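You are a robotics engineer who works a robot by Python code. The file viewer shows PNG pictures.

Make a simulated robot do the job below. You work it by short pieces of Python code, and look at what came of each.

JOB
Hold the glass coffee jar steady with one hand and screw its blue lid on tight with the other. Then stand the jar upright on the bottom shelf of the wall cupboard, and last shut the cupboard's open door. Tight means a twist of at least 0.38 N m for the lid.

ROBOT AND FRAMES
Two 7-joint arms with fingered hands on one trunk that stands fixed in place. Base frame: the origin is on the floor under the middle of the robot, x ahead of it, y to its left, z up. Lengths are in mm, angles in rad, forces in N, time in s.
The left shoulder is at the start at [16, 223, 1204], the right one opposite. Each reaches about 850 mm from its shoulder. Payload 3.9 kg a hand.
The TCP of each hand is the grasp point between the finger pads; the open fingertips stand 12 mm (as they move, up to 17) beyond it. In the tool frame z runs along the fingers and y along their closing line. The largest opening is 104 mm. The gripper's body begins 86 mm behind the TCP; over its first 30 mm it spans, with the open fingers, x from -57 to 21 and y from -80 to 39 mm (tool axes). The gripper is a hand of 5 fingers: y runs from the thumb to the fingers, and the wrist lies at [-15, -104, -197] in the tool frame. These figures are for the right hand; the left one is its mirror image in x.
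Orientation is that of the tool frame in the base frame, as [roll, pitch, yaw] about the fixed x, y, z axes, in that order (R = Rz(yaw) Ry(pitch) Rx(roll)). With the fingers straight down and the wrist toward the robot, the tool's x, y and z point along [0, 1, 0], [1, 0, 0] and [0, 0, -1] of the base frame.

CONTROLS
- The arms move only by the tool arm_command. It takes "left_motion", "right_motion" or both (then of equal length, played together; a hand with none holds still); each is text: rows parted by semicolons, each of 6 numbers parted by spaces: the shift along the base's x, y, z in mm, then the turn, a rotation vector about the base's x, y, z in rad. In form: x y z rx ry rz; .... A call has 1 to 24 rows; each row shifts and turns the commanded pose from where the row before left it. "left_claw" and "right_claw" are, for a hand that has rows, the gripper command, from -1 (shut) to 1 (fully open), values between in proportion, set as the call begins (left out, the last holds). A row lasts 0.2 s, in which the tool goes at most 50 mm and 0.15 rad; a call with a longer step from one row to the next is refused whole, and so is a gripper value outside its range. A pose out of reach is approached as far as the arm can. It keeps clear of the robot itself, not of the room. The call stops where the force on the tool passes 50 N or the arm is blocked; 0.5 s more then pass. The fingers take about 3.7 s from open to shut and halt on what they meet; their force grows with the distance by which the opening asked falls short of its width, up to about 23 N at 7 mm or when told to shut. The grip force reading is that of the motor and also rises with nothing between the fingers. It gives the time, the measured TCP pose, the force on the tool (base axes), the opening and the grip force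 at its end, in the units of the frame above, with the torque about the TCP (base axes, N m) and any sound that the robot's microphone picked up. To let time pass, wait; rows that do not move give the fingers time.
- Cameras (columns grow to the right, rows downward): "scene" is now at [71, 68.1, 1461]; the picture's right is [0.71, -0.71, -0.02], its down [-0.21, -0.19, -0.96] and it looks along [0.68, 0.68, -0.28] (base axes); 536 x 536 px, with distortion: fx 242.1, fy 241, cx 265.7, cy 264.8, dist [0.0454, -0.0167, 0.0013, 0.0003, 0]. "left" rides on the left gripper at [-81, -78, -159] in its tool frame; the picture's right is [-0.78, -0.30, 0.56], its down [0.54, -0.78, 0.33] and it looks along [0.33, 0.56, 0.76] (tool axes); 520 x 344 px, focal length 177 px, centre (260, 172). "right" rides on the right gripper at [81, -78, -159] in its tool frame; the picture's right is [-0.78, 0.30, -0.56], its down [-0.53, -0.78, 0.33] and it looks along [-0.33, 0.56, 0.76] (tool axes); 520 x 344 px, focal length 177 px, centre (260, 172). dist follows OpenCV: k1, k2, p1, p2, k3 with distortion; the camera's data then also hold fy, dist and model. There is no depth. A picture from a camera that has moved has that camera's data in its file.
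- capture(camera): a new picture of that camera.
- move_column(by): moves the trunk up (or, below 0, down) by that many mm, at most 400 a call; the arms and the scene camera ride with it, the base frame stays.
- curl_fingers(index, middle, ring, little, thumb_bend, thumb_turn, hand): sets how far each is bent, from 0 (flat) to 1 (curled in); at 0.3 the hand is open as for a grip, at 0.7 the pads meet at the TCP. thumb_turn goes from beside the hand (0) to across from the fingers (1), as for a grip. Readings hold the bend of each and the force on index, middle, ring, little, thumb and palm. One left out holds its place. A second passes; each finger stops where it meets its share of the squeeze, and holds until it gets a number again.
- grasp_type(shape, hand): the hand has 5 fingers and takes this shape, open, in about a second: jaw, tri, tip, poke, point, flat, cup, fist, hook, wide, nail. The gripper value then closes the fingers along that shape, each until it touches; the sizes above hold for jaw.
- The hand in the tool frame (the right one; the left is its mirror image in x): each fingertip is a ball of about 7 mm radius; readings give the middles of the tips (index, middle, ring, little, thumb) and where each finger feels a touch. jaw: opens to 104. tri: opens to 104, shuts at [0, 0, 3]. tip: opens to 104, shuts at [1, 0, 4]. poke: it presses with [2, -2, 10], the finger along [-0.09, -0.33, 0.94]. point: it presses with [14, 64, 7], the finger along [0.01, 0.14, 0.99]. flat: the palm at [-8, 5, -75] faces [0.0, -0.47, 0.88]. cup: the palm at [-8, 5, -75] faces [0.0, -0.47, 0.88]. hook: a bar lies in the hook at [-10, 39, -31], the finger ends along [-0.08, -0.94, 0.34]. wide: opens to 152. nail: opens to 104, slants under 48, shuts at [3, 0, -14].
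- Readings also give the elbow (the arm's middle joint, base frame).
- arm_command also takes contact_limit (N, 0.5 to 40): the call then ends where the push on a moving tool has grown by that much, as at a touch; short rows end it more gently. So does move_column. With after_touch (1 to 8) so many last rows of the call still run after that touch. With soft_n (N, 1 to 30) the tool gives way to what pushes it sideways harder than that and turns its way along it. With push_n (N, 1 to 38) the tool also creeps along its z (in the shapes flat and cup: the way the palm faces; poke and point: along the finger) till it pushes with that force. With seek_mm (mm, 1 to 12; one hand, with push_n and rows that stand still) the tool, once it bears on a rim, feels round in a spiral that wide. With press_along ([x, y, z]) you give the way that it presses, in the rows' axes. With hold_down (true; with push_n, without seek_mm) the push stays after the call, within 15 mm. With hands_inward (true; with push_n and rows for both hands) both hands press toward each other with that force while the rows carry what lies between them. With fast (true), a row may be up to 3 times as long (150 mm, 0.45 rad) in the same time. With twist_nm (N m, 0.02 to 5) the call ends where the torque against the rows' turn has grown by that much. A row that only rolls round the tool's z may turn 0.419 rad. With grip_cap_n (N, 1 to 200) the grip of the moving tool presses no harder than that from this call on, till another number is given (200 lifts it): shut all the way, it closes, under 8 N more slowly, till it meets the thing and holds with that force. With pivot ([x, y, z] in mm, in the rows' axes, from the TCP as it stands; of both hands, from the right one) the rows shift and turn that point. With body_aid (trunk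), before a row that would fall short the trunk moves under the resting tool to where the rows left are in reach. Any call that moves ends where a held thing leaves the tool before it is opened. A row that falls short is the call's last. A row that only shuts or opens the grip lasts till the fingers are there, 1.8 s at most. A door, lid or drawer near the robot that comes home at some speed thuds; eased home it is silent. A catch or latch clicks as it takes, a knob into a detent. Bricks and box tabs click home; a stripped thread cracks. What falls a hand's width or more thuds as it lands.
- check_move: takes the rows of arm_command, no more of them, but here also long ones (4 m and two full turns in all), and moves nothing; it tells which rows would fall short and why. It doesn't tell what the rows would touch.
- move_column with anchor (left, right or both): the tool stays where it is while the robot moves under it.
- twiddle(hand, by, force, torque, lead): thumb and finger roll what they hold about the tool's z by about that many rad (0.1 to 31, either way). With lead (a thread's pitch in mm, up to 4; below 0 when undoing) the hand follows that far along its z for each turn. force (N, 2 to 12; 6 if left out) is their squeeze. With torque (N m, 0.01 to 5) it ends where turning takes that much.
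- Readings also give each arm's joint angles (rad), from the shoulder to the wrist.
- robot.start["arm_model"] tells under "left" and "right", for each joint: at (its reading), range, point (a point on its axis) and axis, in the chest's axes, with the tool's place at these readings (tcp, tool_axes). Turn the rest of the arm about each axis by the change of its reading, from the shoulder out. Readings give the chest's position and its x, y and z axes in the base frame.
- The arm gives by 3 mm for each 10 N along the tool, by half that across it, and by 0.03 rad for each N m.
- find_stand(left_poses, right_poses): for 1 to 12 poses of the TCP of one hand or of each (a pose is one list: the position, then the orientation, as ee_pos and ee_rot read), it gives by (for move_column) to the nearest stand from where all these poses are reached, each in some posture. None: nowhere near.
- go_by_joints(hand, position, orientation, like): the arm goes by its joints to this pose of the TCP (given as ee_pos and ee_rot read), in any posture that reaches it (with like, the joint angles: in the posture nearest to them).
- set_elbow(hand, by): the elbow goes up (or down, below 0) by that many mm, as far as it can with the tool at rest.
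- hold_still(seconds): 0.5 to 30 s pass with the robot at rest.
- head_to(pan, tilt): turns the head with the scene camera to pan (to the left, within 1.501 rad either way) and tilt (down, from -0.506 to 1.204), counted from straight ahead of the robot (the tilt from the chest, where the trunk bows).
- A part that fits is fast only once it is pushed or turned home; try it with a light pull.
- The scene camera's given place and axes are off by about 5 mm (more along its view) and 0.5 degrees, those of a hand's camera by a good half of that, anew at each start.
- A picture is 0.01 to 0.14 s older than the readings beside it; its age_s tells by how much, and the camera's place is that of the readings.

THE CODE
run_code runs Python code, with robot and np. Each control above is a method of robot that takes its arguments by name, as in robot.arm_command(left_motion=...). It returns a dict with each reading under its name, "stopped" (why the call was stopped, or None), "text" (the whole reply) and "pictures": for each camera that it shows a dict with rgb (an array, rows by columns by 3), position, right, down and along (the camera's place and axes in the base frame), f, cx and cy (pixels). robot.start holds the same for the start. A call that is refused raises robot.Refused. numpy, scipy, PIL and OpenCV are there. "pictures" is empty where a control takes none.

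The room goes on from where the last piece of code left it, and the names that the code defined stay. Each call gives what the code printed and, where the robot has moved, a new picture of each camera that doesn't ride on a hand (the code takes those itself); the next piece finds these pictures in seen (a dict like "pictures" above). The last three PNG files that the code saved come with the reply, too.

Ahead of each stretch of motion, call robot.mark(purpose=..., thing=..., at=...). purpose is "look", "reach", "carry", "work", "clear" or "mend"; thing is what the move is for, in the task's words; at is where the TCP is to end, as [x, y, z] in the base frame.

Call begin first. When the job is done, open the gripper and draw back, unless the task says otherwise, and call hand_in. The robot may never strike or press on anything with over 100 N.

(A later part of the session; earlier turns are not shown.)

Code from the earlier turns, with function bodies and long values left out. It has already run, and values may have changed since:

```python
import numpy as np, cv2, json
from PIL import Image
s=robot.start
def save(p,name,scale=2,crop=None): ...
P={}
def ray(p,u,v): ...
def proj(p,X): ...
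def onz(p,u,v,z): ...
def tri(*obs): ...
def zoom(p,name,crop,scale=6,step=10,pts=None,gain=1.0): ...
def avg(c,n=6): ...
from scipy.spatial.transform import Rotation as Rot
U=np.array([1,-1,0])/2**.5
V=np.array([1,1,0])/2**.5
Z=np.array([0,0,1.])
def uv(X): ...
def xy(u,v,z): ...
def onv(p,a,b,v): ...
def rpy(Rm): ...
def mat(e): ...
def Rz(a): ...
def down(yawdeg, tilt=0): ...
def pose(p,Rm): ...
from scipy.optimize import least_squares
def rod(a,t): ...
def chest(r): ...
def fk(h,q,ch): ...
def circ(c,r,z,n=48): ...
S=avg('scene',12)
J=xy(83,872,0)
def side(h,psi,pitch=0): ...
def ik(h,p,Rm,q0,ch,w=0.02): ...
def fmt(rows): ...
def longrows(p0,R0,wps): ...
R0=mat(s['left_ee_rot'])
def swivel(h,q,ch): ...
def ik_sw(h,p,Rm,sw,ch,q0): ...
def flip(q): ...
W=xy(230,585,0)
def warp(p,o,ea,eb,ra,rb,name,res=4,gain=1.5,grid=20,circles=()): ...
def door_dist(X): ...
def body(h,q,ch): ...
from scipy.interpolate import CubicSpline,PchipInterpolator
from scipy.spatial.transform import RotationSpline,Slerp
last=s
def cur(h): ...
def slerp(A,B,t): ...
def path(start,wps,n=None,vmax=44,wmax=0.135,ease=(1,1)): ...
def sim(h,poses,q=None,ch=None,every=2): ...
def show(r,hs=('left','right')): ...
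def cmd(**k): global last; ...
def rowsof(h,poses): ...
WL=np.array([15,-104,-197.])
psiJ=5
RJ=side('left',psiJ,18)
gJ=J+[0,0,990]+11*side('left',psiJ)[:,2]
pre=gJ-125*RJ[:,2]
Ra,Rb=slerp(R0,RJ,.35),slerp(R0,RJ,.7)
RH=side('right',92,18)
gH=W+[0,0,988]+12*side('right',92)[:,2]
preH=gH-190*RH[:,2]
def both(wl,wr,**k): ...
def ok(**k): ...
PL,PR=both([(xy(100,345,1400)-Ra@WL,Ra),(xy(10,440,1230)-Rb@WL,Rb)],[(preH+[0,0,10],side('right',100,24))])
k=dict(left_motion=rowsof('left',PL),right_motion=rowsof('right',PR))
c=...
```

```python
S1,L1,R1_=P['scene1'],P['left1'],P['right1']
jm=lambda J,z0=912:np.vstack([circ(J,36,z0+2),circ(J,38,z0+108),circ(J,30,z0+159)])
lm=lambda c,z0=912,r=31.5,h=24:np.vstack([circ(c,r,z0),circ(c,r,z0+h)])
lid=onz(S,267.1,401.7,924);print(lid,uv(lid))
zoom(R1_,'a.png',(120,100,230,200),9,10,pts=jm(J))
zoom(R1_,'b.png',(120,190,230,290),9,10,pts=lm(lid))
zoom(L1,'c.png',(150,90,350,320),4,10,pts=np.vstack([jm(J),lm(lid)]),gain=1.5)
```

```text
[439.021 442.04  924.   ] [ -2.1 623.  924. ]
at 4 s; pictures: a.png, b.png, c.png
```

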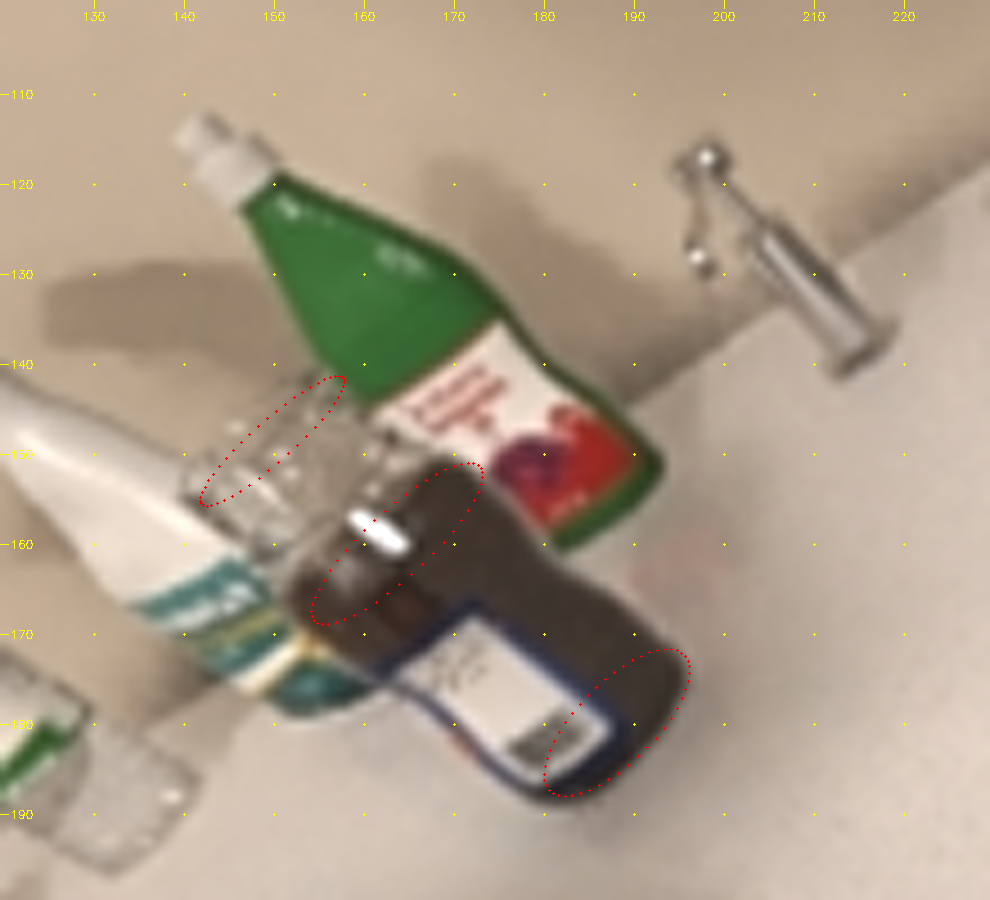

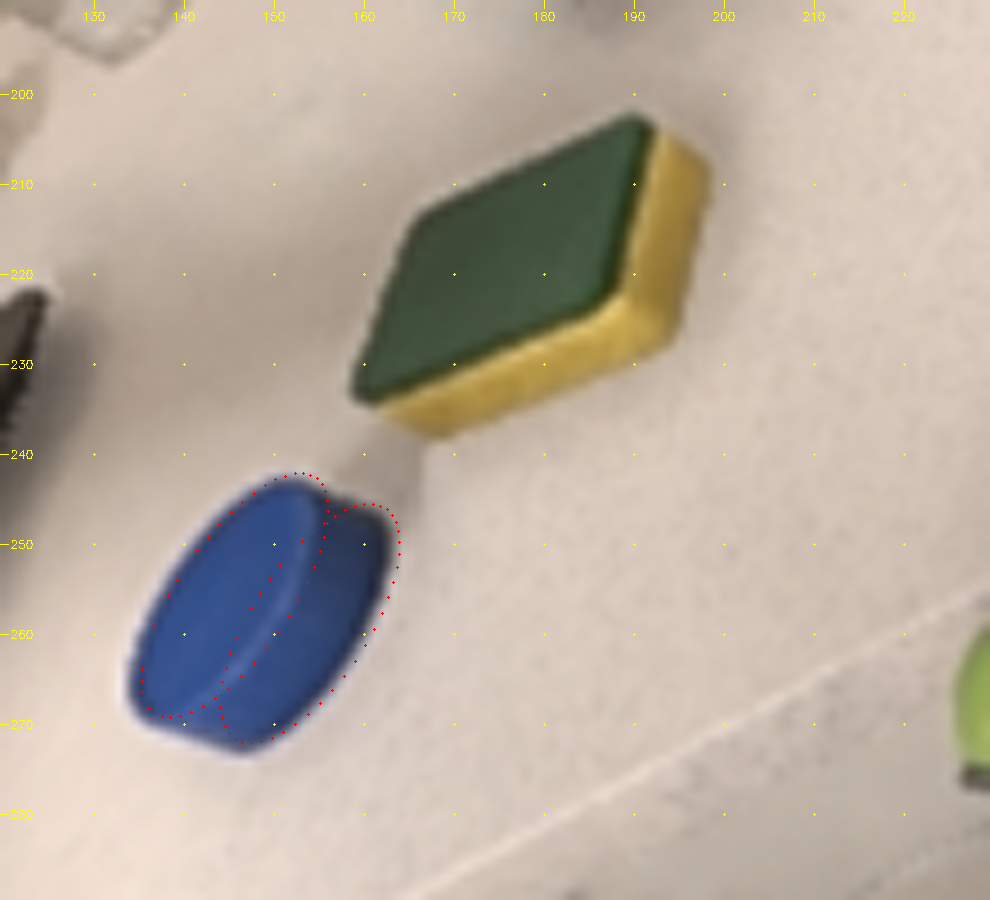

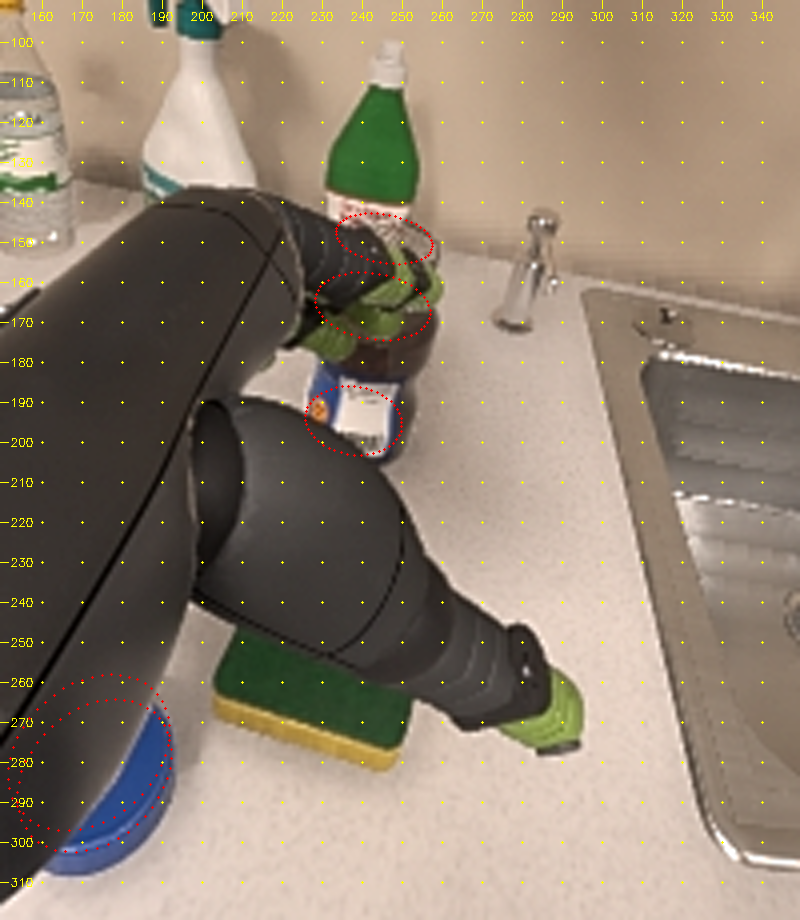

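```python
J=xy(84,868,0)
def simj(h,q1,n=6):
    q0=np.array(last[h+'_joint angles']);ch=chest(last)
    for t in np.linspace(0,1,n):
        q=q0+(q1-q0)*t;X,rad=body(h,q,ch);p,Rm,pts=fk(h,q,ch)
        print(round(t,1),uv(p),'wr',uv(pts[5]),'el',uv(pts[3]),'door',(door_dist(X)-rad).min().round(),'low',(X[:,2]-rad).min().round())
psiJ=0;RJ=side('left',psiJ,16);gJ=J+[0,0,988]+10*side('left',psiJ)[:,2];pre=gJ-105*RJ[:,2]
qpre,e=ik_sw('left',pre,RJ,50,chest(last),np.array([.8,.7,-.5,1,0,-0.7,2.3]));print(qpre,e,pre)
simj('left',qpre)
q=sim('left',path((pre,RJ),[(gJ,RJ)]),qpre)
RW=side('left',-35,16);gW=W+[0,0,988]+10*side('left',-35)[:,2]
q=sim('left',path((gJ,RJ),[(gJ+[0,0,40]-10*V,RJ),(xy(170,740,1048),side('left',-17,16)),(gW+[0,0,40],RW),(gW,RW)]),q)
q=sim('left',path((gW,RW),[(gW-80*RW[:,2],RW),(xy(60,600,1060),slerp(RW,down(80),.5)),(lid+[0,0,70],down(80)),(lid+[0,0,10],down(80))]),q)
q=sim('left',path((lid+[0,0,10],down(80)),[(lid+[0,0,150],down(80)),(W+[0,0,1120],down(80)),(W+[0,0,1075],down(80))]),q)
q=sim('left',[(W+[0,0,1075],down(y)) for y in range(70,-131,-10)],q)
```

```text
[ 0.277  0.828 -0.063  1.645 -0.194 -0.897  2.429] 2.5421149729252077e-13 [ 582.233  554.372 1016.942]
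0.0 [ 112.3  619.6 1150.8] wr [   9.3  438.9 1233.1] el [-291.8  465.1 1211.1] door 139.0 low 1124.0
0.2 [ 156.3  639.9 1169.5] wr [  34.4  461.8 1228.1] el [-264.8  476.4 1182. ] door 129.0 low 1127.0
0.4 [ 177.9  668.3 1172.2] wr [  48.5  490.2 1211.9] el [-245.5  477.3 1139.3] door 135.0 low 1084.0
0.6 [ 167.3  710.6 1151.3] wr [  44.8  525.6 1179.8] el [-237.7  464.8 1088.6] door 162.0 low 1034.0
0.8 [ 116.7  761.5 1099.4] wr [  16.5  563.6 1127.9] el [-243.5  437.1 1037. ] door 217.0 low 982.0
1.0 [  19.7  803.7 1016.9] wr [ -43.4  592.8 1056.9] el [-262.9  394.1  992.2] door 305.0 low 937.0
0 [  31.  815. 1012.] wr [ -32.  604. 1052.] el [-247.  400.  990.] [ 0.34  0.8  -0.1   1.58 -0.21 -0.87  2.42] sw 48 err 0.0 door 305.0 low 935.0
2 [ 82. 866. 992.] wr [  19.  655. 1032.] el [-172.  423.  994.] [ 0.6   0.65 -0.21  1.22 -0.33 -0.72  2.41] sw 40 err 0.0 door 314.0 low 939.0
3 [ 91. 875. 988.] wr [  28.  664. 1028.] el [-157.  426.  997.] [ 0.65  0.63 -0.22  1.14 -0.36 -0.69  2.42] sw 39 err 0.0 door 316.0 low 940.0
0 [  91.  872. 1008.] wr [  28.  661. 1048.] el [-162.  430. 1002.] [ 0.66  0.65 -0.22  1.2  -0.31 -0.74  2.38] sw 39 err 0.0 door 297.0 low 947.0
2 [ 118.  818. 1042.] wr [  27.  617. 1082.] el [-194.  426. 1002.] [ 0.58  0.73 -0.24  1.47 -0.13 -0.83  2.29] sw 44 err 0.0 door 262.0 low 947.0
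4 [ 167.  745. 1048.] wr [  47.  561. 1088.] el [-201.  416.  991.] [ 0.51  0.72 -0.29  1.68 -0.08 -0.9   2.26] sw 46 err 0.0 door 256.0 low 936.0
6 [ 205.  666. 1045.] wr [  62.  500. 1085.] el [-205.  402.  978.] [ 0.45  0.7  -0.34  1.87 -0.08 -0.95  2.25] sw 46 err 0.0 door 258.0 low 923.0
8 [ 239.  589. 1031.] wr [  70.  448. 1071.] el [-208.  389.  965.] [ 0.39  0.67 -0.41  2.   -0.09 -0.93  2.24] sw 46 err 0.0 door 272.0 low 910.0
10 [240. 587. 988.] wr [  67.  450. 1028.] el [-216.  372.  953.] [ 0.31  0.65 -0.41  1.93 -0.16 -0.8   2.27] sw 46 err 0.0 door 315.0 low 898.0
0 [221. 583. 993.] wr [  49.  446. 1033.] el [-235.  371.  958.] [ 0.26  0.7  -0.38  1.99 -0.14 -0.81  2.29] sw 48 err 0.0 door 311.0 low 903.0
2 [ 152.  574. 1015.] wr [ -16.  436. 1067.] el [-306.  375. 1001.] [ 0.08  0.92 -0.23  2.19 -0.   -0.88  2.33] sw 60 err 0.0 door 290.0 low 946.0
4 [ 105.  583. 1041.] wr [ -34.  441. 1143.] el [-326.  411. 1069.] [ 0.19  1.14 -0.19  2.29  0.37 -1.2   2.24] sw 69 err 0.0 door 237.0 low 1001.0
6 [  70.  596. 1059.] wr [ -30.  458. 1203.] el [-312.  434. 1097.] [ 0.44  1.2  -0.24  2.25  0.64 -1.51  2.06] sw 67 err 0.0 door 199.0 low 1028.0
8 [  38.  608. 1054.] wr [ -14.  479. 1230.] el [-287.  450. 1101.] [ 0.66  1.15 -0.36  2.15  0.71 -1.8   1.91] sw 64 err 0.0 door 192.0 low 1036.0
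10 [   8.  619. 1028.] wr [  10.  507. 1222.] el [-266.  460. 1105.] [ 0.8   1.11 -0.52  2.02  0.7  -1.99  1.81] sw 65 err 0.0 door 203.0 low 1012.0
12 [ -2. 623. 982.] wr [  46.  529. 1179.] el [-250.  475. 1137.] [ 1.09  1.13 -1.02  1.87  0.78 -1.99  1.89] sw 77 err 0.0 door 230.0 low 967.0
14 [ -2. 623. 934.] wr [  46.  529. 1131.] el [-252.  471. 1123.] [ 1.01  1.12 -1.06  1.85  0.73 -1.89  1.94] sw 80 err 0.0 door 276.0 low 919.0
0 [ -2. 623. 952.] wr [  46.  529. 1150.] el [-252.  473. 1128.] [ 1.04  1.12 -1.04  1.86  0.75 -1.93  1.92] sw 79 err 0.0 door 258.0 low 938.0
2 [  -2.  623. 1029.] wr [  45.  529. 1226.] el [-251.  482. 1185.] [ 1.44  1.17 -1.31  1.87  0.94 -1.99  1.92] sw 83 err 0.0 door 185.0 low 1014.0
4 [  29.  618. 1091.] wr [  76.  524. 1288.] el [-222.  487. 1251.] [ 1.88  1.06 -1.68  1.79  1.14 -1.99  1.96] sw 90 err 0.0 door 116.0 low 1076.0
6 [ 108.  605. 1106.] wr [ 156.  511. 1304.] el [-145.  491. 1276.] [ 1.92  0.82 -1.73  1.61  1.23 -1.99  2.04] sw 95 err 0.0 door 100.0 low 1091.0
8 [ 189.  592. 1116.] wr [ 237.  498. 1313.] el [ -64.  478. 1286.] [ 1.9   0.56 -1.72  1.36  1.25 -1.98  2.04] sw 98 err 0.0 door 108.0 low 1101.0
10 [ 230.  585. 1089.] wr [ 278.  491. 1287.] el [ -24.  467. 1274.] [ 1.84  0.44 -1.73  1.23  1.23 -1.94  2.05] sw 99 err 0.0 door 130.0 low 1074.0
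11 [ 230.  585. 1075.] wr [ 278.  491. 1272.] el [ -25.  469. 1267.] [ 1.82  0.45 -1.74  1.24  1.23 -1.92  2.07] sw 100 err 0.0 door 141.0 low 1060.0
0 [ 230.  585. 1075.] wr [ 261.  484. 1272.] el [ -42.  475. 1269.] [ 1.83  0.51 -1.74  1.34  1.19 -1.85  1.96] sw 99 err 0.0 door 140.0 low 1060.0
2 [ 230.  585. 1075.] wr [ 224.  480. 1272.] el [ -79.  485. 1269.] [ 1.85  0.62 -1.74  1.51  1.14 -1.67  1.71] sw 99 err 0.0 door 140.0 low 1060.0
4 [ 230.  585. 1075.] wr [ 188.  488. 1272.] el [-114.  492. 1265.] [ 1.85  0.73 -1.73  1.61  1.12 -1.47  1.42] sw 97 err 0.0 door 138.0 low 1060.0
6 [ 230.  585. 1075.] wr [ 158.  508. 1272.] el [-144.  495. 1257.] [ 1.83  0.83 -1.7   1.64  1.18 -1.26  1.06] sw 94 err 0.0 door 131.0 low 1060.0
8 [ 230.  585. 1075.] wr [ 136.  537. 1272.] el [-163.  496. 1246.] [ 1.8   0.89 -1.65  1.6   1.35 -1.1   0.61] sw 92 err 0.0 door 129.0 low 1060.0
10 [ 230.  585. 1075.] wr [ 125.  572. 1272.] el [-166.  497. 1234.] [ 1.74  0.9  -1.57  1.49  1.6  -1.05  0.09] sw 88 err 0.0 door 128.0 low 1060.0
12 [ 230.  585. 1075.] wr [ 127.  609. 1272.] el [-150.  498. 1222.] [ 1.67  0.86 -1.47  1.33  1.84 -1.14 -0.43] sw 84 err 0.0 door 129.0 low 1060.0
14 [ 230.  585. 1075.] wr [ 142.  643. 1272.] el [-118.  498. 1216.] [ 1.63  0.76 -1.4   1.11  2.   -1.34 -0.89] sw 81 err 0.0 door 133.0 low 1060.0
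16 [ 230.  585. 1075.] wr [ 167.  670. 1272.] el [ -71.  490. 1218.] [ 1.63  0.61 -1.37  0.83  2.07 -1.6  -1.29] sw 79 err 0.0 door 142.0 low 1060.0
18 [ 230.  585. 1075.] wr [ 200.  686. 1272.] el [  -4.  465. 1230.] [ 1.67  0.39 -1.39  0.42  2.05 -1.88 -1.74] sw 79 err 0.0 door 155.0 low 1060.0
20 [ 230.  585. 1075.] wr [ 224.  676. 1275.] el [  37.  439. 1250.] [ 1.78  0.22 -2.37  0.22  2.84 -1.99 -2.22] sw 134 err 8.6 door 149.0 low 1057.0
at 4 s; pictures: none, as the robot has not moved
```

```python
robot.mark(purpose='reach',thing='glass coffee jar',at=[float(x) for x in gJ])
last=robot.set_elbow(hand='left',by=-150);show(last,['left'])
PL=path(cur('left'),[(pre-40*RJ[:,2]+[0,-25,35],slerp(cur('left')[1],RJ,.85)),(pre,RJ)])
PL=path(cur('left'),[(pre,RJ)])
sim('left',PL)
k=dict(left_motion=rowsof('left',PL))
if ok(**k):
    r=cmd(**k);show(r,['left'])
    for c in ['scene','left','right']: P[c+'2']=avg(c,4)
    zoom(P['left2'],'a.png',(160,60,380,290),4,10,pts=jm(J),gain=1.5)
    zoom(P['scene2'],'b.png',(220,270,340,390),8,10,pts=jm(J),gain=1.5)
    zoom(P['right2'],'c.png',(20,100,230,290),5,10,pts=jm(J))
```

```text
t 5.9 stopped: None
left pos [516.1, 357.5, 1149.3] uv [ 112.1  617.7 1149.3] rot [2.777, 0.871, 2.465] F [-0.3, 0.7, -0.6] M [0.0, -0.01, 0.01] w 103.6 g 0.1
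   ff [0.1, 0.1, 0.0, 0.0, 0.1, 0.0] q [0.667, 0.951, -0.304, 2.239, 0.243, -1.611, 1.868] el [-237.2  447.5 1061.6] sw 53
0 [ 106.  631. 1140.] wr [   4.  448. 1220.] el [-249.  444. 1054.] [ 0.6   0.97 -0.27  2.22  0.22 -1.55  1.91] sw 54 err 0.0 door 152.0 low 999.0
2 [  79.  685. 1102.] wr [ -13.  492. 1168.] el [-276.  421. 1035.] [ 0.38  0.97 -0.16  2.1   0.09 -1.32  2.07] sw 55 err 0.0 door 199.0 low 980.0
4 [  50.  743. 1060.] wr [ -30.  540. 1112.] el [-279.  401. 1010.] [ 0.27  0.91 -0.08  1.91 -0.05 -1.1   2.23] sw 53 err 0.0 door 250.0 low 955.0
6 [  25.  794. 1024.] wr [ -41.  584. 1066.] el [-262.  391.  989.] [ 0.27  0.82 -0.04  1.69 -0.17 -0.93  2.36] sw 49 err 0.0 door 296.0 low 934.0
7 [  20.  804. 1017.] wr [ -43.  593. 1057.] el [-257.  390.  986.] [ 0.27  0.8  -0.03  1.65 -0.2  -0.89  2.39] sw 47 err 0.0 door 305.0 low 930.0
every row is in reach
t 7.9 stopped: None
left pos [584.7, 555.1, 1016.2] uv [  20.9  806.  1016.2] rot [-3.13, 1.296, -3.124] F [0.1, 0.6, -0.7] M [0.04, 0.01, 0.0] w 103.6 g 0.0
   ff [0.0, 0.0, 0.0, 0.0, 0.0, 0.0] q [0.281, 0.798, -0.042, 1.634, -0.208, -0.888, 2.407] el [-255.1  389.1  987.4] sw 48
  * left joints allow a turn about the tool's z of [0.873, -3.491]
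at 8 s; pictures: scene, a.png, b.png, c.png
```

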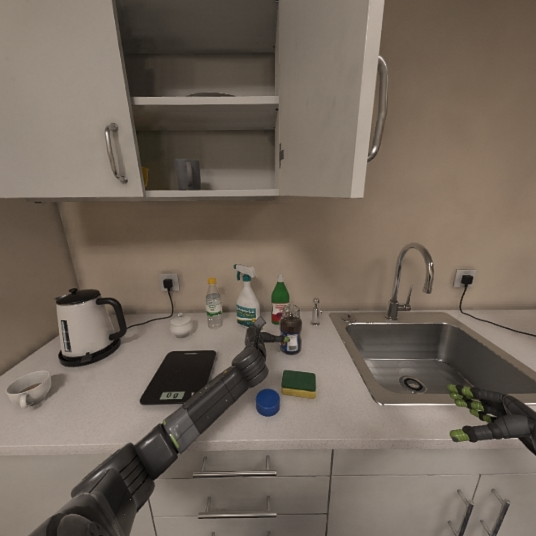

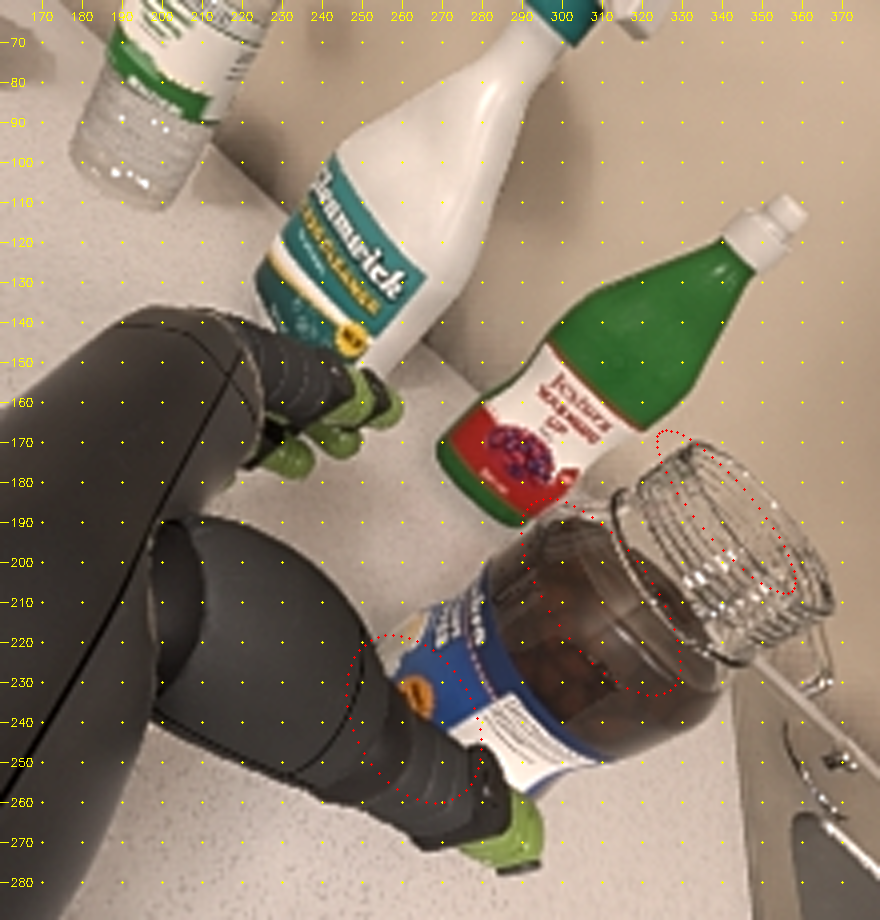

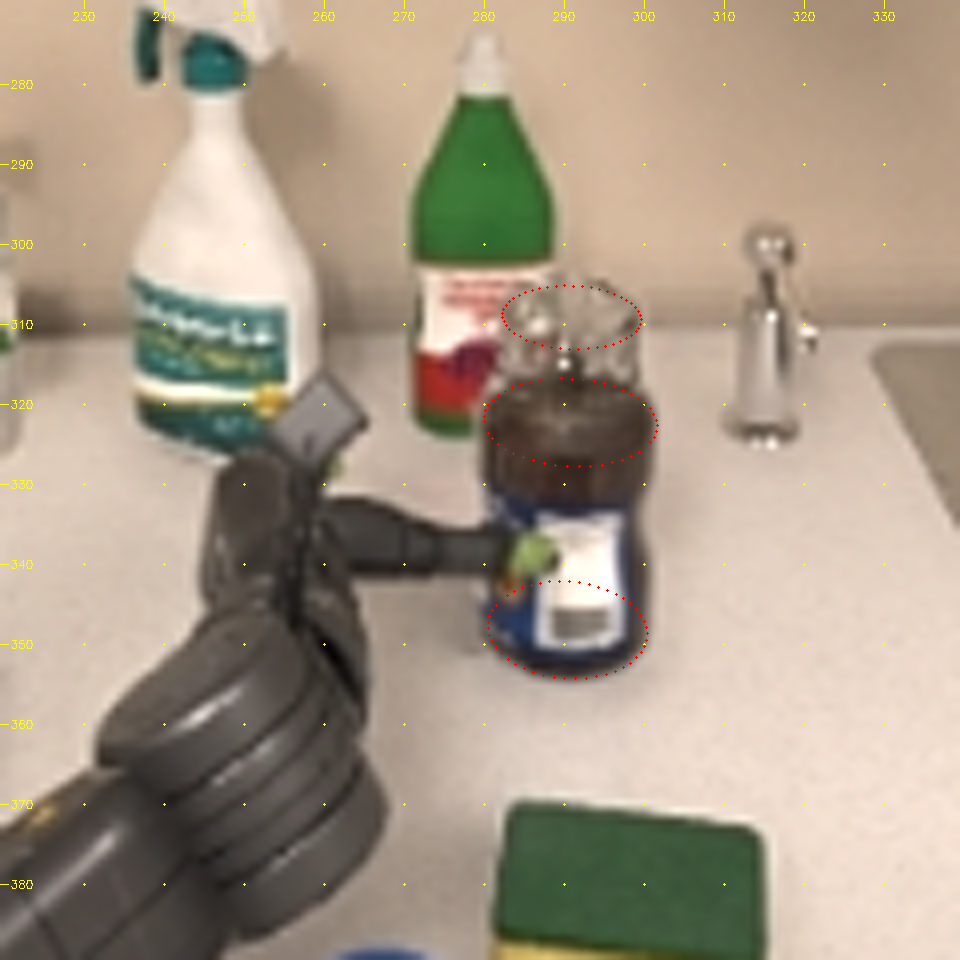

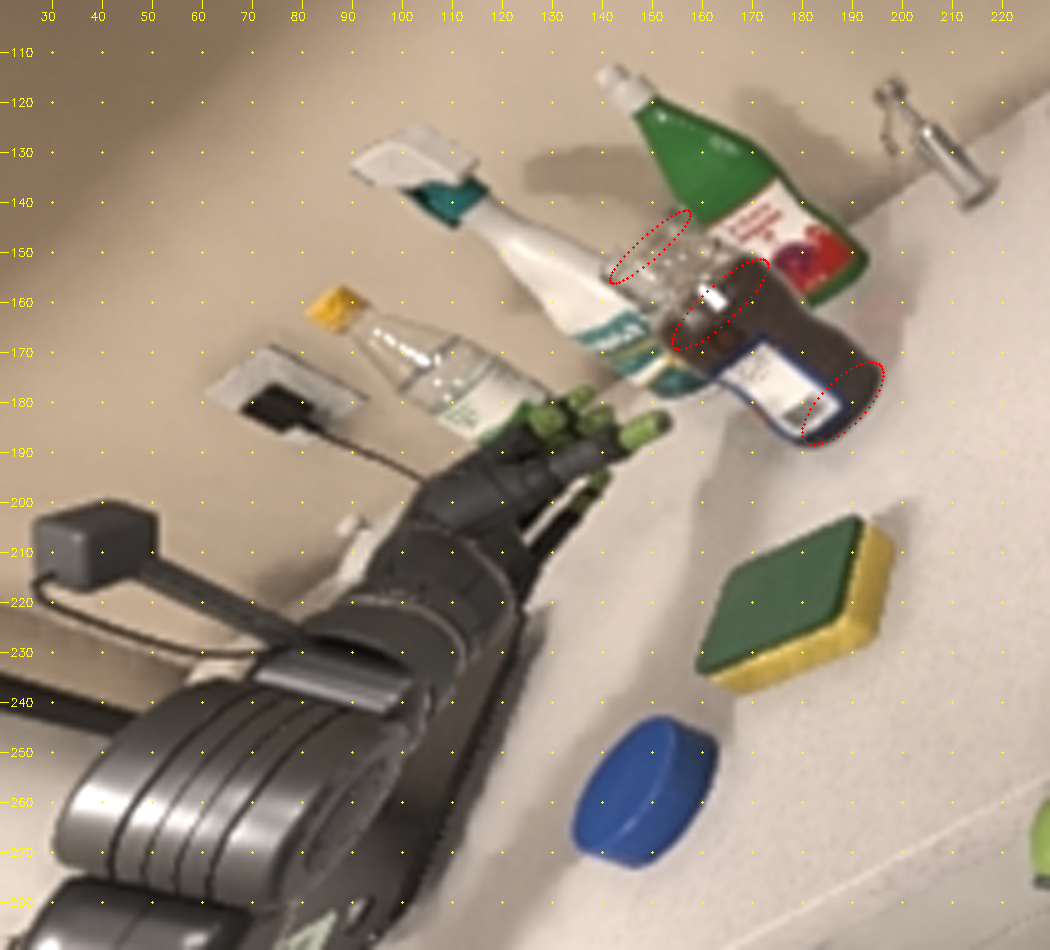

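```python
def tips(r,h): return np.array(r[h+'_ee_pos'])+np.array(r[h+'_fingertips'])@mat(r[h+'_ee_rot']).T
RD={'2':last,'0':s}
T=np.vstack([tips(last,'left'),tips(last,'right')])
print(proj(P['left2'],T[:5]).round(1).tolist());print(proj(P['right2'],T).round(1).tolist());print(proj(P['scene2'],T).round(1).tolist())
zoom(P['left2'],'a.png',(0,0,520,344),2,20,pts=T[:5],gain=1.5)
zoom(P['scene2'],'b.png',(365,330,536,460),6,10,pts=T,gain=1.5)
zoom(P['right2'],'c.png',(200,130,340,290),6,10,pts=T,gain=1.2)
```

```text
[[252.1, 161.6], [242.8, 168.5], [230.5, 173.6], [212.3, 176.9], [282.2, 261.5]]
[[137.6, 179.9], [141.2, 183.7], [143.2, 188.8], [141.3, 196.2], [152.1, 184.9], [266.6, 163.5], [276.0, 169.8], [287.8, 175.9], [306.3, 178.7], [237.3, 262.1]]
[[262.0, 325.0], [261.3, 329.4], [259.2, 334.2], [255.2, 339.7], [287.8, 340.1], [452.0, 390.2], [454.0, 397.0], [459.2, 405.1], [474.3, 413.9], [455.5, 437.4]]
at 8 s; pictures: a.png, b.png, c.png
```

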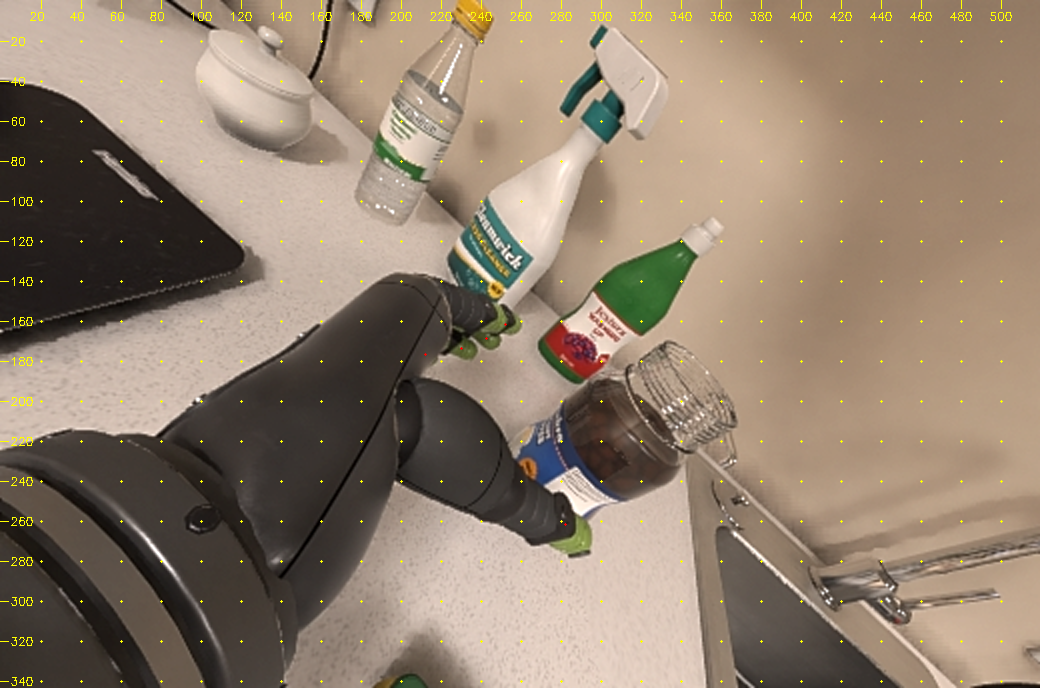

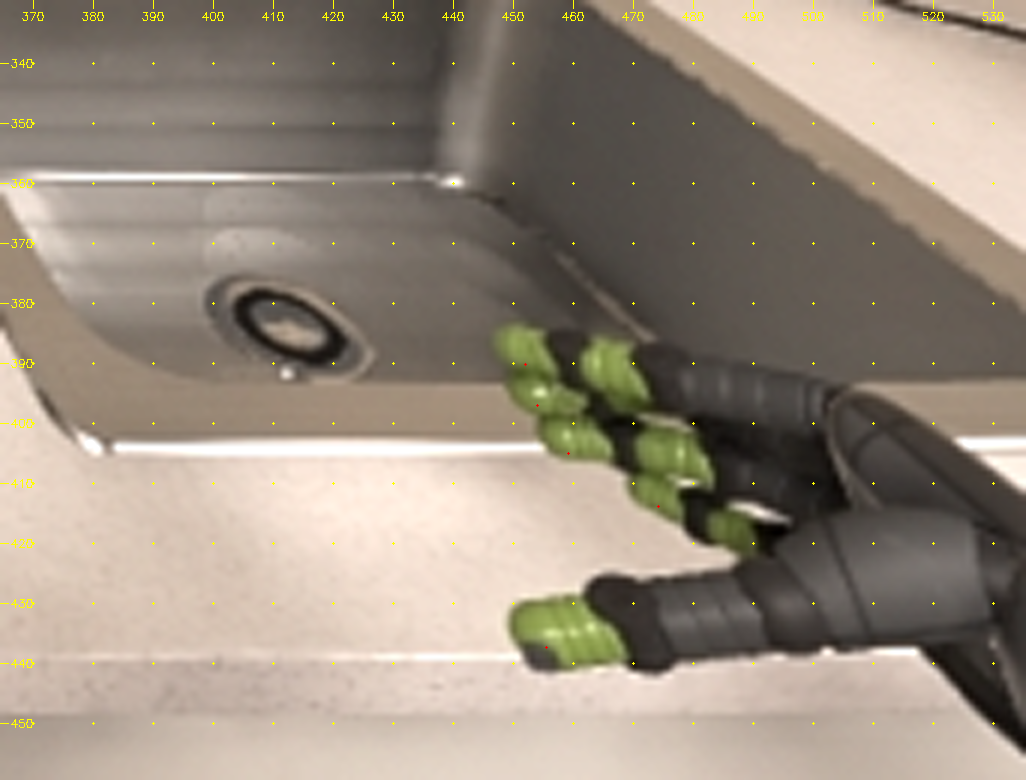

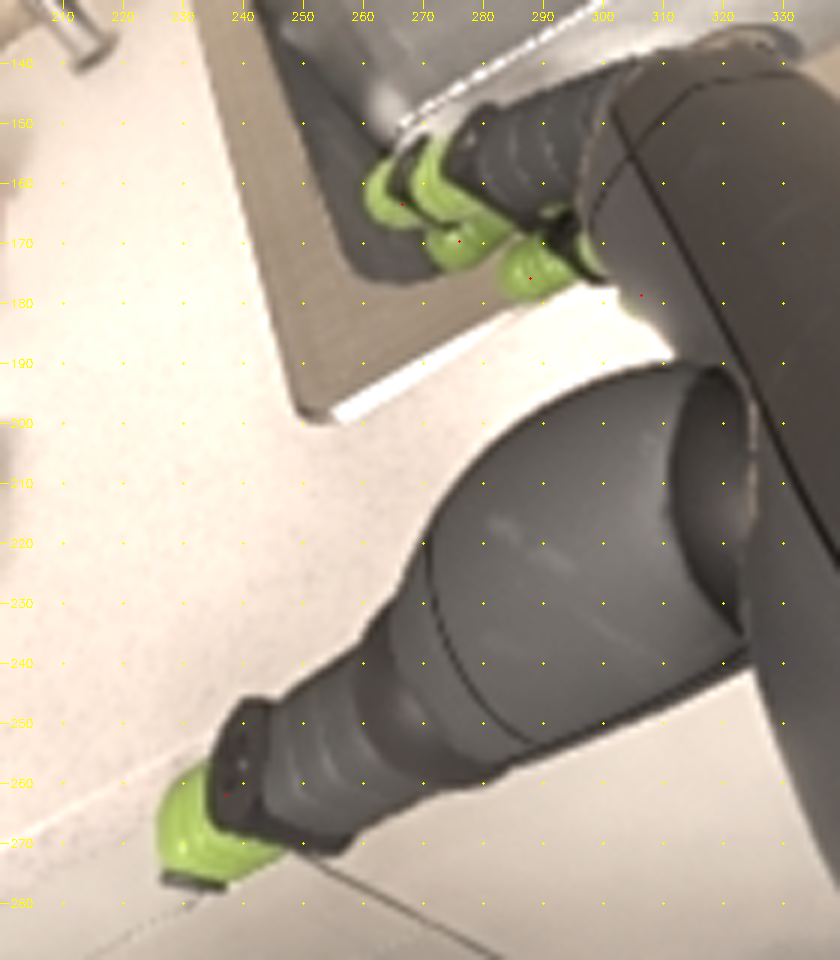

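```python
def montage(items,name,half=12,scale=8,cols=5):
    tiles=[]
    for key,lab,(a,b) in items:
        im=cv2.getRectSubPix(np.ascontiguousarray(P[key]['rgb']),(2*half+1,2*half+1),(float(a),float(b)))
        im=cv2.resize(im,None,fx=scale,fy=scale,interpolation=cv2.INTER_CUBIC)
        im=np.clip(im*(1.0 if key.startswith('right') else 1.5),0,255).astype(np.uint8);c=im.shape[0]//2
        cv2.drawMarker(im,(c,c),(255,0,0),0,10,1);cv2.putText(im,key+' '+lab,(2,12),0,0.42,(0,255,255),1)
        im[:,-1]=0;im[-1]=0;tiles.append(im)
    while len(tiles)%cols: tiles.append(tiles[0]*0)
    Image.fromarray(np.vstack([np.hstack(tiles[i:i+cols]) for i in range(0,len(tiles),cols)])).save(name)
OB={
'gtip':{'scene2':(279.9,275.5),'right2':(141.7,114.6),'left1':(247.5,102),'left2':(356.5,113)},
'labTR':{'scene2':(296.7,333.6),'right2':(172,168),'left1':(248,185.8),'left2':(309,250)},
'labTL':{'scene2':(286.6,333.7),'right2':(162.3,175.7),'left1':(234,184.5),'left2':(287.5,233)},
'ball':{'scene2':(315.6,300.2),'right2':(197.7,117.8),'left1':(285,145)},
'ycap':{'scene2':(212,281),'right2':(86.5,161),'left1':(149.3,88),'left2':(236,8)},
'knob':{'scene2':(180.5,314.5),'right2':(89.5,205),'left1':(101.5,126.5),'left2':(134.5,17.5)},
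'lid':{'scene2':(267.1,401.7),'right2':(148.4,257.9),'left0':(263.3,279.3)},
'drain':{'scene2':(412.3,384),'left0':(279.5,151.5),'right0':(173.5,84.5),'left1':(357.3,247.5)},
'plug':{'scene2':(466.3,279.5),'left0':(232.8,66.5),'right0':(241,6.5),'left1':(453,156)},
'sinkc':{'scene2':(378.5,404),'left0':(289.5,200.7),'right0':(119,103),'right2':(250.3,199.5),'left1':(330.5,304.5)},
'spFR':{'scene2':(314,397.3),'right0':(41,91.5),'right2':(194.3,227.8),'left1':(247.5,281.5)},
'spFL':{'scene2':(281.6,392.7),'right2':(167.5,238.5),'left1':(203.5,268.5)},
'plugL':{'scene2':(168,283.5),'right2':(75,181),'left1':(99,82.5)},
}
it=[(k,n,v) for n,o in OB.items() for k,v in o.items()]
montage(it[:25],'a.png');montage(it[25:],'b.png')
```

```text
at 8 s; pictures: a.png, b.png
```

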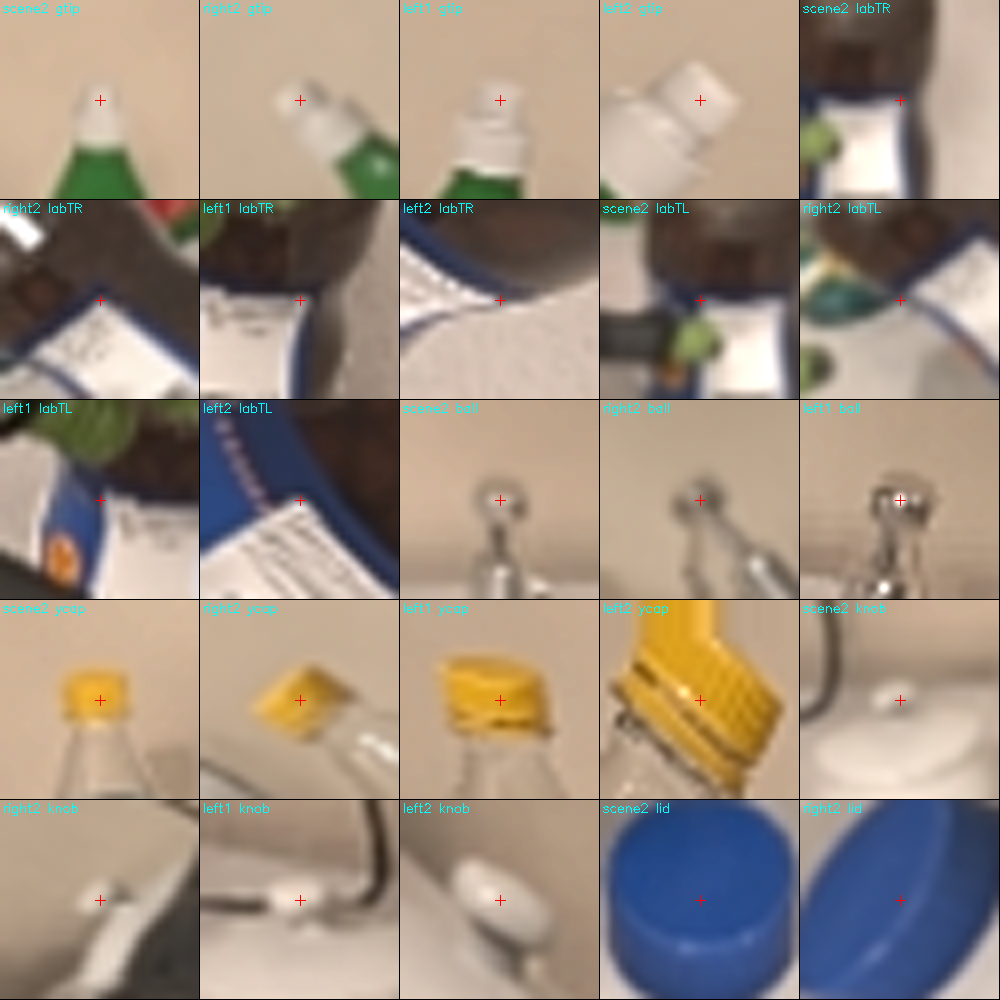

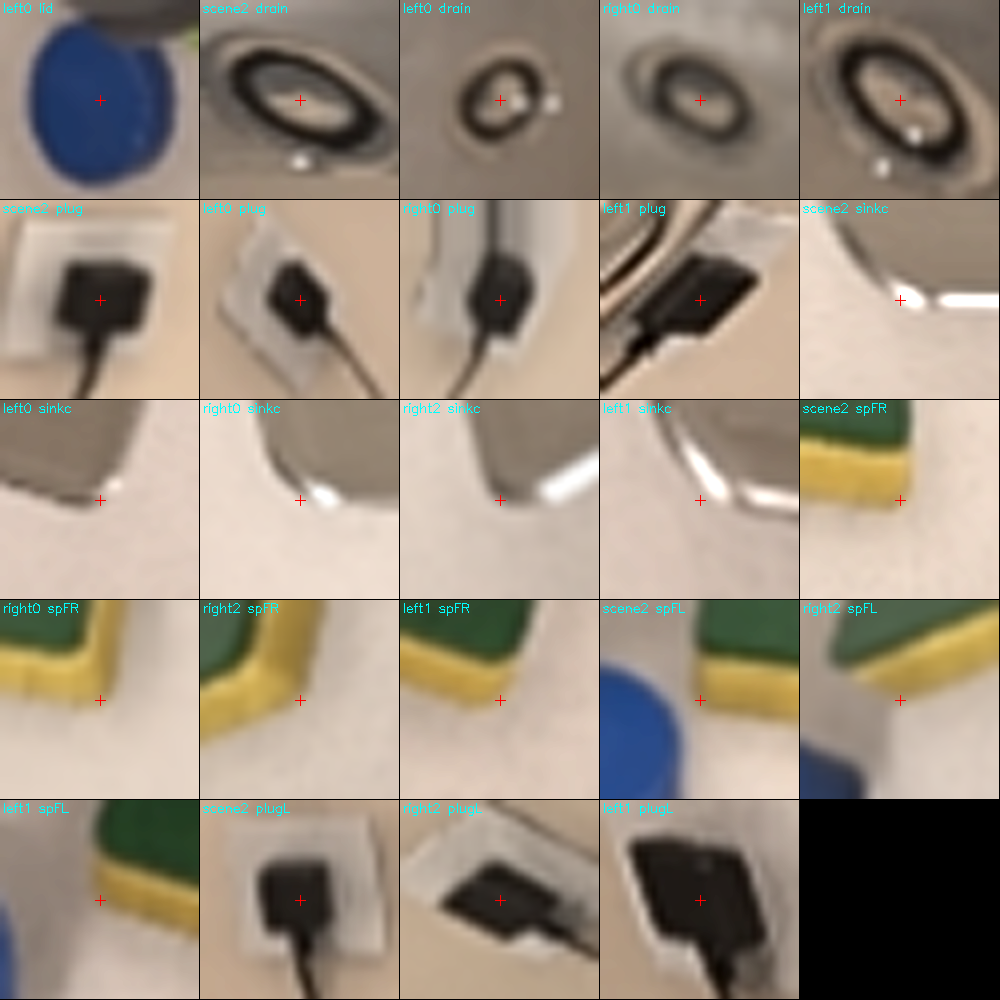

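```python
OB['ycap']={'scene2':(211.5,280.7),'right2':(86.7,161.3),'left1':(148.7,87.8)}
OB['knob']['scene2']=(179.8,314);OB['knob']['right2']=(90,204.7)
OB['drain']['scene2']=(412.9,383.8);OB['plug']['scene2']=(466.7,279.2);OB['plugL']={'scene2':(167.4,283),'right2':(75,181),'left1':(98.8,81.7)}
OB['sinkc']['left1']=(333,305.5);OB['sinkc']['right0']=(120,103);OB['sinkc']['scene2']=(379,404.3)
OB['spFR']['left1']=(246.5,281.5)
del OB['labTR']['left2']
FIX=[('left2',T[1],(244.5,169.5)),('left2',T[2],(232.3,174.2)),('right2',T[6],(275.5,169.7)),('right2',T[7],(287.7,174.7)),
     ('scene2',T[5],(451.3,387.3)),('scene2',T[6],(453,394.7)),('scene2',T[7],(458.3,402.3)),('scene2',T[8],(473,411.3)),('scene2',T[9],(455,434.5)),('right2',T[4],(150.5,184.5)),('scene2',T[4],(286.8,338.3))]
CAL={c:np.zeros(6) for c in ('scene','left','right')}
def corr(p,cam,x=None,e=None):
    x=CAL[cam] if x is None else x
    if e is not None: x=x+e
    B=np.array([p['right'],p['down'],p['along']]).T;q=dict(p)
    q['position']=p['position']+B@x[:3];B=B@Rot.from_rotvec(x[3:]).as_matrix()
    q['right'],q['down'],q['along']=B.T;q['cx']=p['cx']-.5;q['cy']=p['cy']-.5;return q
camof=lambda k:k.rstrip('0123456789')
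def BA():
    names=list(OB);keys=sorted({k for o in OB.values() for k in o}|{f[0] for f in FIX});cams=list(CAL)
    X0=np.array([tri(*[(P[k],*v) for k,v in OB[n].items()])[0] for n in names])
    sg={'scene':np.array([4,4,6,.007,.007,.007]),'left':np.array([2,2,3,.004,.004,.004]),'right':np.array([2,2,3,.004,.004,.004])};se=np.array([.7,.7,.7,.002,.002,.002])
    def un(x): return {c:x[6*i:6*i+6]*sg[c] for i,c in enumerate(cams)},{k:x[18+6*i:24+6*i]*se for i,k in enumerate(keys)},X0+x[18+6*len(keys):].reshape(-1,3)
    def f(x):
        C,E,X=un(x);Q={k:corr(P[k],camof(k),C[camof(k)],E[k]) for k in keys};res=[]
        for n,Xi in zip(names,X):
            for k,v in OB[n].items(): res+=list((proj(Q[k],Xi)[0]-v)/.5)
        for k,Xi,v in FIX: res+=list((proj(Q[k],Xi)[0]-v)/1.0)
        return np.r_[res,x[:18+6*len(keys)]]
    r=least_squares(f,np.zeros(18+6*len(keys)+X0.size),loss='soft_l1',f_scale=2)
    C,E,X=un(r.x);CAL.update(C)
    for c in C: print(c,C[c][:3].round(1),np.degrees(C[c][3:]).round(2))
    i=0
    for n,Xi in zip(names,X):
        m=2*len(OB[n]);print(n,Xi.round(1),uv(Xi),(r.fun[i:i+m]*.5).round(1));i+=m
    print(r.fun[i:i+2*len(FIX)].round(1))
    return {k:corr(P[k],camof(k),e=E.get(k)) for k in P},dict(zip(names,X))
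Q,PT=BA()
print('mouth',tri((Q['left2'],350,191.5),(Q['right2'],148.5,148),(Q['scene2'],290.3,307.7)))
print('ring',tri((Q['left2'],330.5,204),(Q['scene2'],290.3,314)))
```

```text
scene [-1.5  2.4  0.2] [-0.02  0.23  0.08]
left [-3.3 -2.   6.2] [-0.15  0.02 -0.05]
right [ 0.4 -0.6  3.2] [-0.21 -0.09 -0.  ]
gtip [ 782.1  696.1 1131.6] [  60.8 1045.2 1131.6] [ 0.1 -0.6 -0.1  0.2 -0.   0.1 -0.   0.1]
labTR [657.6 511.5 994.9] [103.3 826.7 994.9] [-0.1 -0.1  0.   0.6  0.3 -0.2]
labTL [628.1 531.2 997.6] [ 68.5 819.7 997.6] [-0.   0.4 -0.2 -0.4  0.2 -0.3 -0.2  0.1]
ball [ 885.3  587.7 1017.3] [ 210.4 1041.6 1017.3] [-0.2 -0.1 -0.  -0.1  0.1  0.2]
ycap [ 570.4  878.7 1119.4] [-218.  1024.7 1119.4] [ 0.  -0.2 -0.   0.1  0.   0.1]
knob [ 443.5  923.6 1001.2] [-339.5  966.7 1001.2] [-0.1  0.3 -0.3  0.1 -0.1  0.1  0.3  0. ]
lid [435.9 436.9 926.1] [ -0.7 617.2 926.1] [ 0.   0.1 -0.  -0.1 -0.   0. ]
drain [1007.5  223.7  744.3] [554.2 870.6 744.3] [-0.2  0.2 -0.5 -0.   0.1  0.1  0.2  0.1]
plug [1411.1  165.  1075.6] [ 881.1 1114.5 1075.6] [ 0.5  0.1 -0.1  0.1 -0.2  0.2 -0.1 -0.5]
sinkc [643.9 227.8 919.4] [294.2 616.4 919.4] [ 0.6 -1.1  0.8  0.4 -0.4 -0.5  0.5  0.7 -0.1 -0.1]
spFR [543.6 363.4 913.9] [127.4 641.4 913.9] [-0.2  0.1  0.4  0.2 -0.3 -0.7 -0.3  0.1]
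spFL [492.  433.5 916.5] [ 41.3 654.4 916.5] [ 0.4  0.5 -0.1 -0.5 -0.3 -0.1]
plugL [ 487.1 1109.8 1073.1] [-440.3 1129.2 1073.1] [ 0.  -0.   0.   0.2  0.  -0.1]
[ 0.1 -0.6 -0.5 -0.1  0.3 -0.6  0.1  0.6 -0.5  0.4 -0.2 -0.2 -0.4  0.3 -0.  -0.1 -0.5  0.   0.9 -0.4  0.1  0.3]
mouth (array([ 669.8,  547.9, 1073.3]), [1.4, 0.7, 1.9])
ring (array([ 666.8,  546.3, 1048.9]), [2.8, 2.8])
at 8 s; pictures: none, as the robot has not moved
```

```python
zc=914;J=np.array([669.,548,0]);lid=PT['lid']
jm=lambda J,z0=914:np.vstack([circ(J,38,z0+8),circ(J,38.5,z0+100),circ(J,31,z0+135),circ(J,28.5,z0+159)])
zoom(Q['left2'],'a.png',(240,155,380,280),7,10,pts=jm(J),gain=1.4)
o=J.copy();d=J-Q['right1']['position'];d[2]=0;d/=np.linalg.norm(d)
warp(Q['right1'],o,np.cross(d,Z),Z,(-70,70),(890,1090),'b.png',res=5,gain=1.2,grid=10)
d=J-Q['left2']['position'];d[2]=0;d/=np.linalg.norm(d)
warp(Q['left2'],o,np.cross(d,Z),Z,(-70,70),(890,1090),'c.png',res=5,gain=1.4,grid=10);
```

```text
at 8 s; pictures: a.png, b.png, c.png
```

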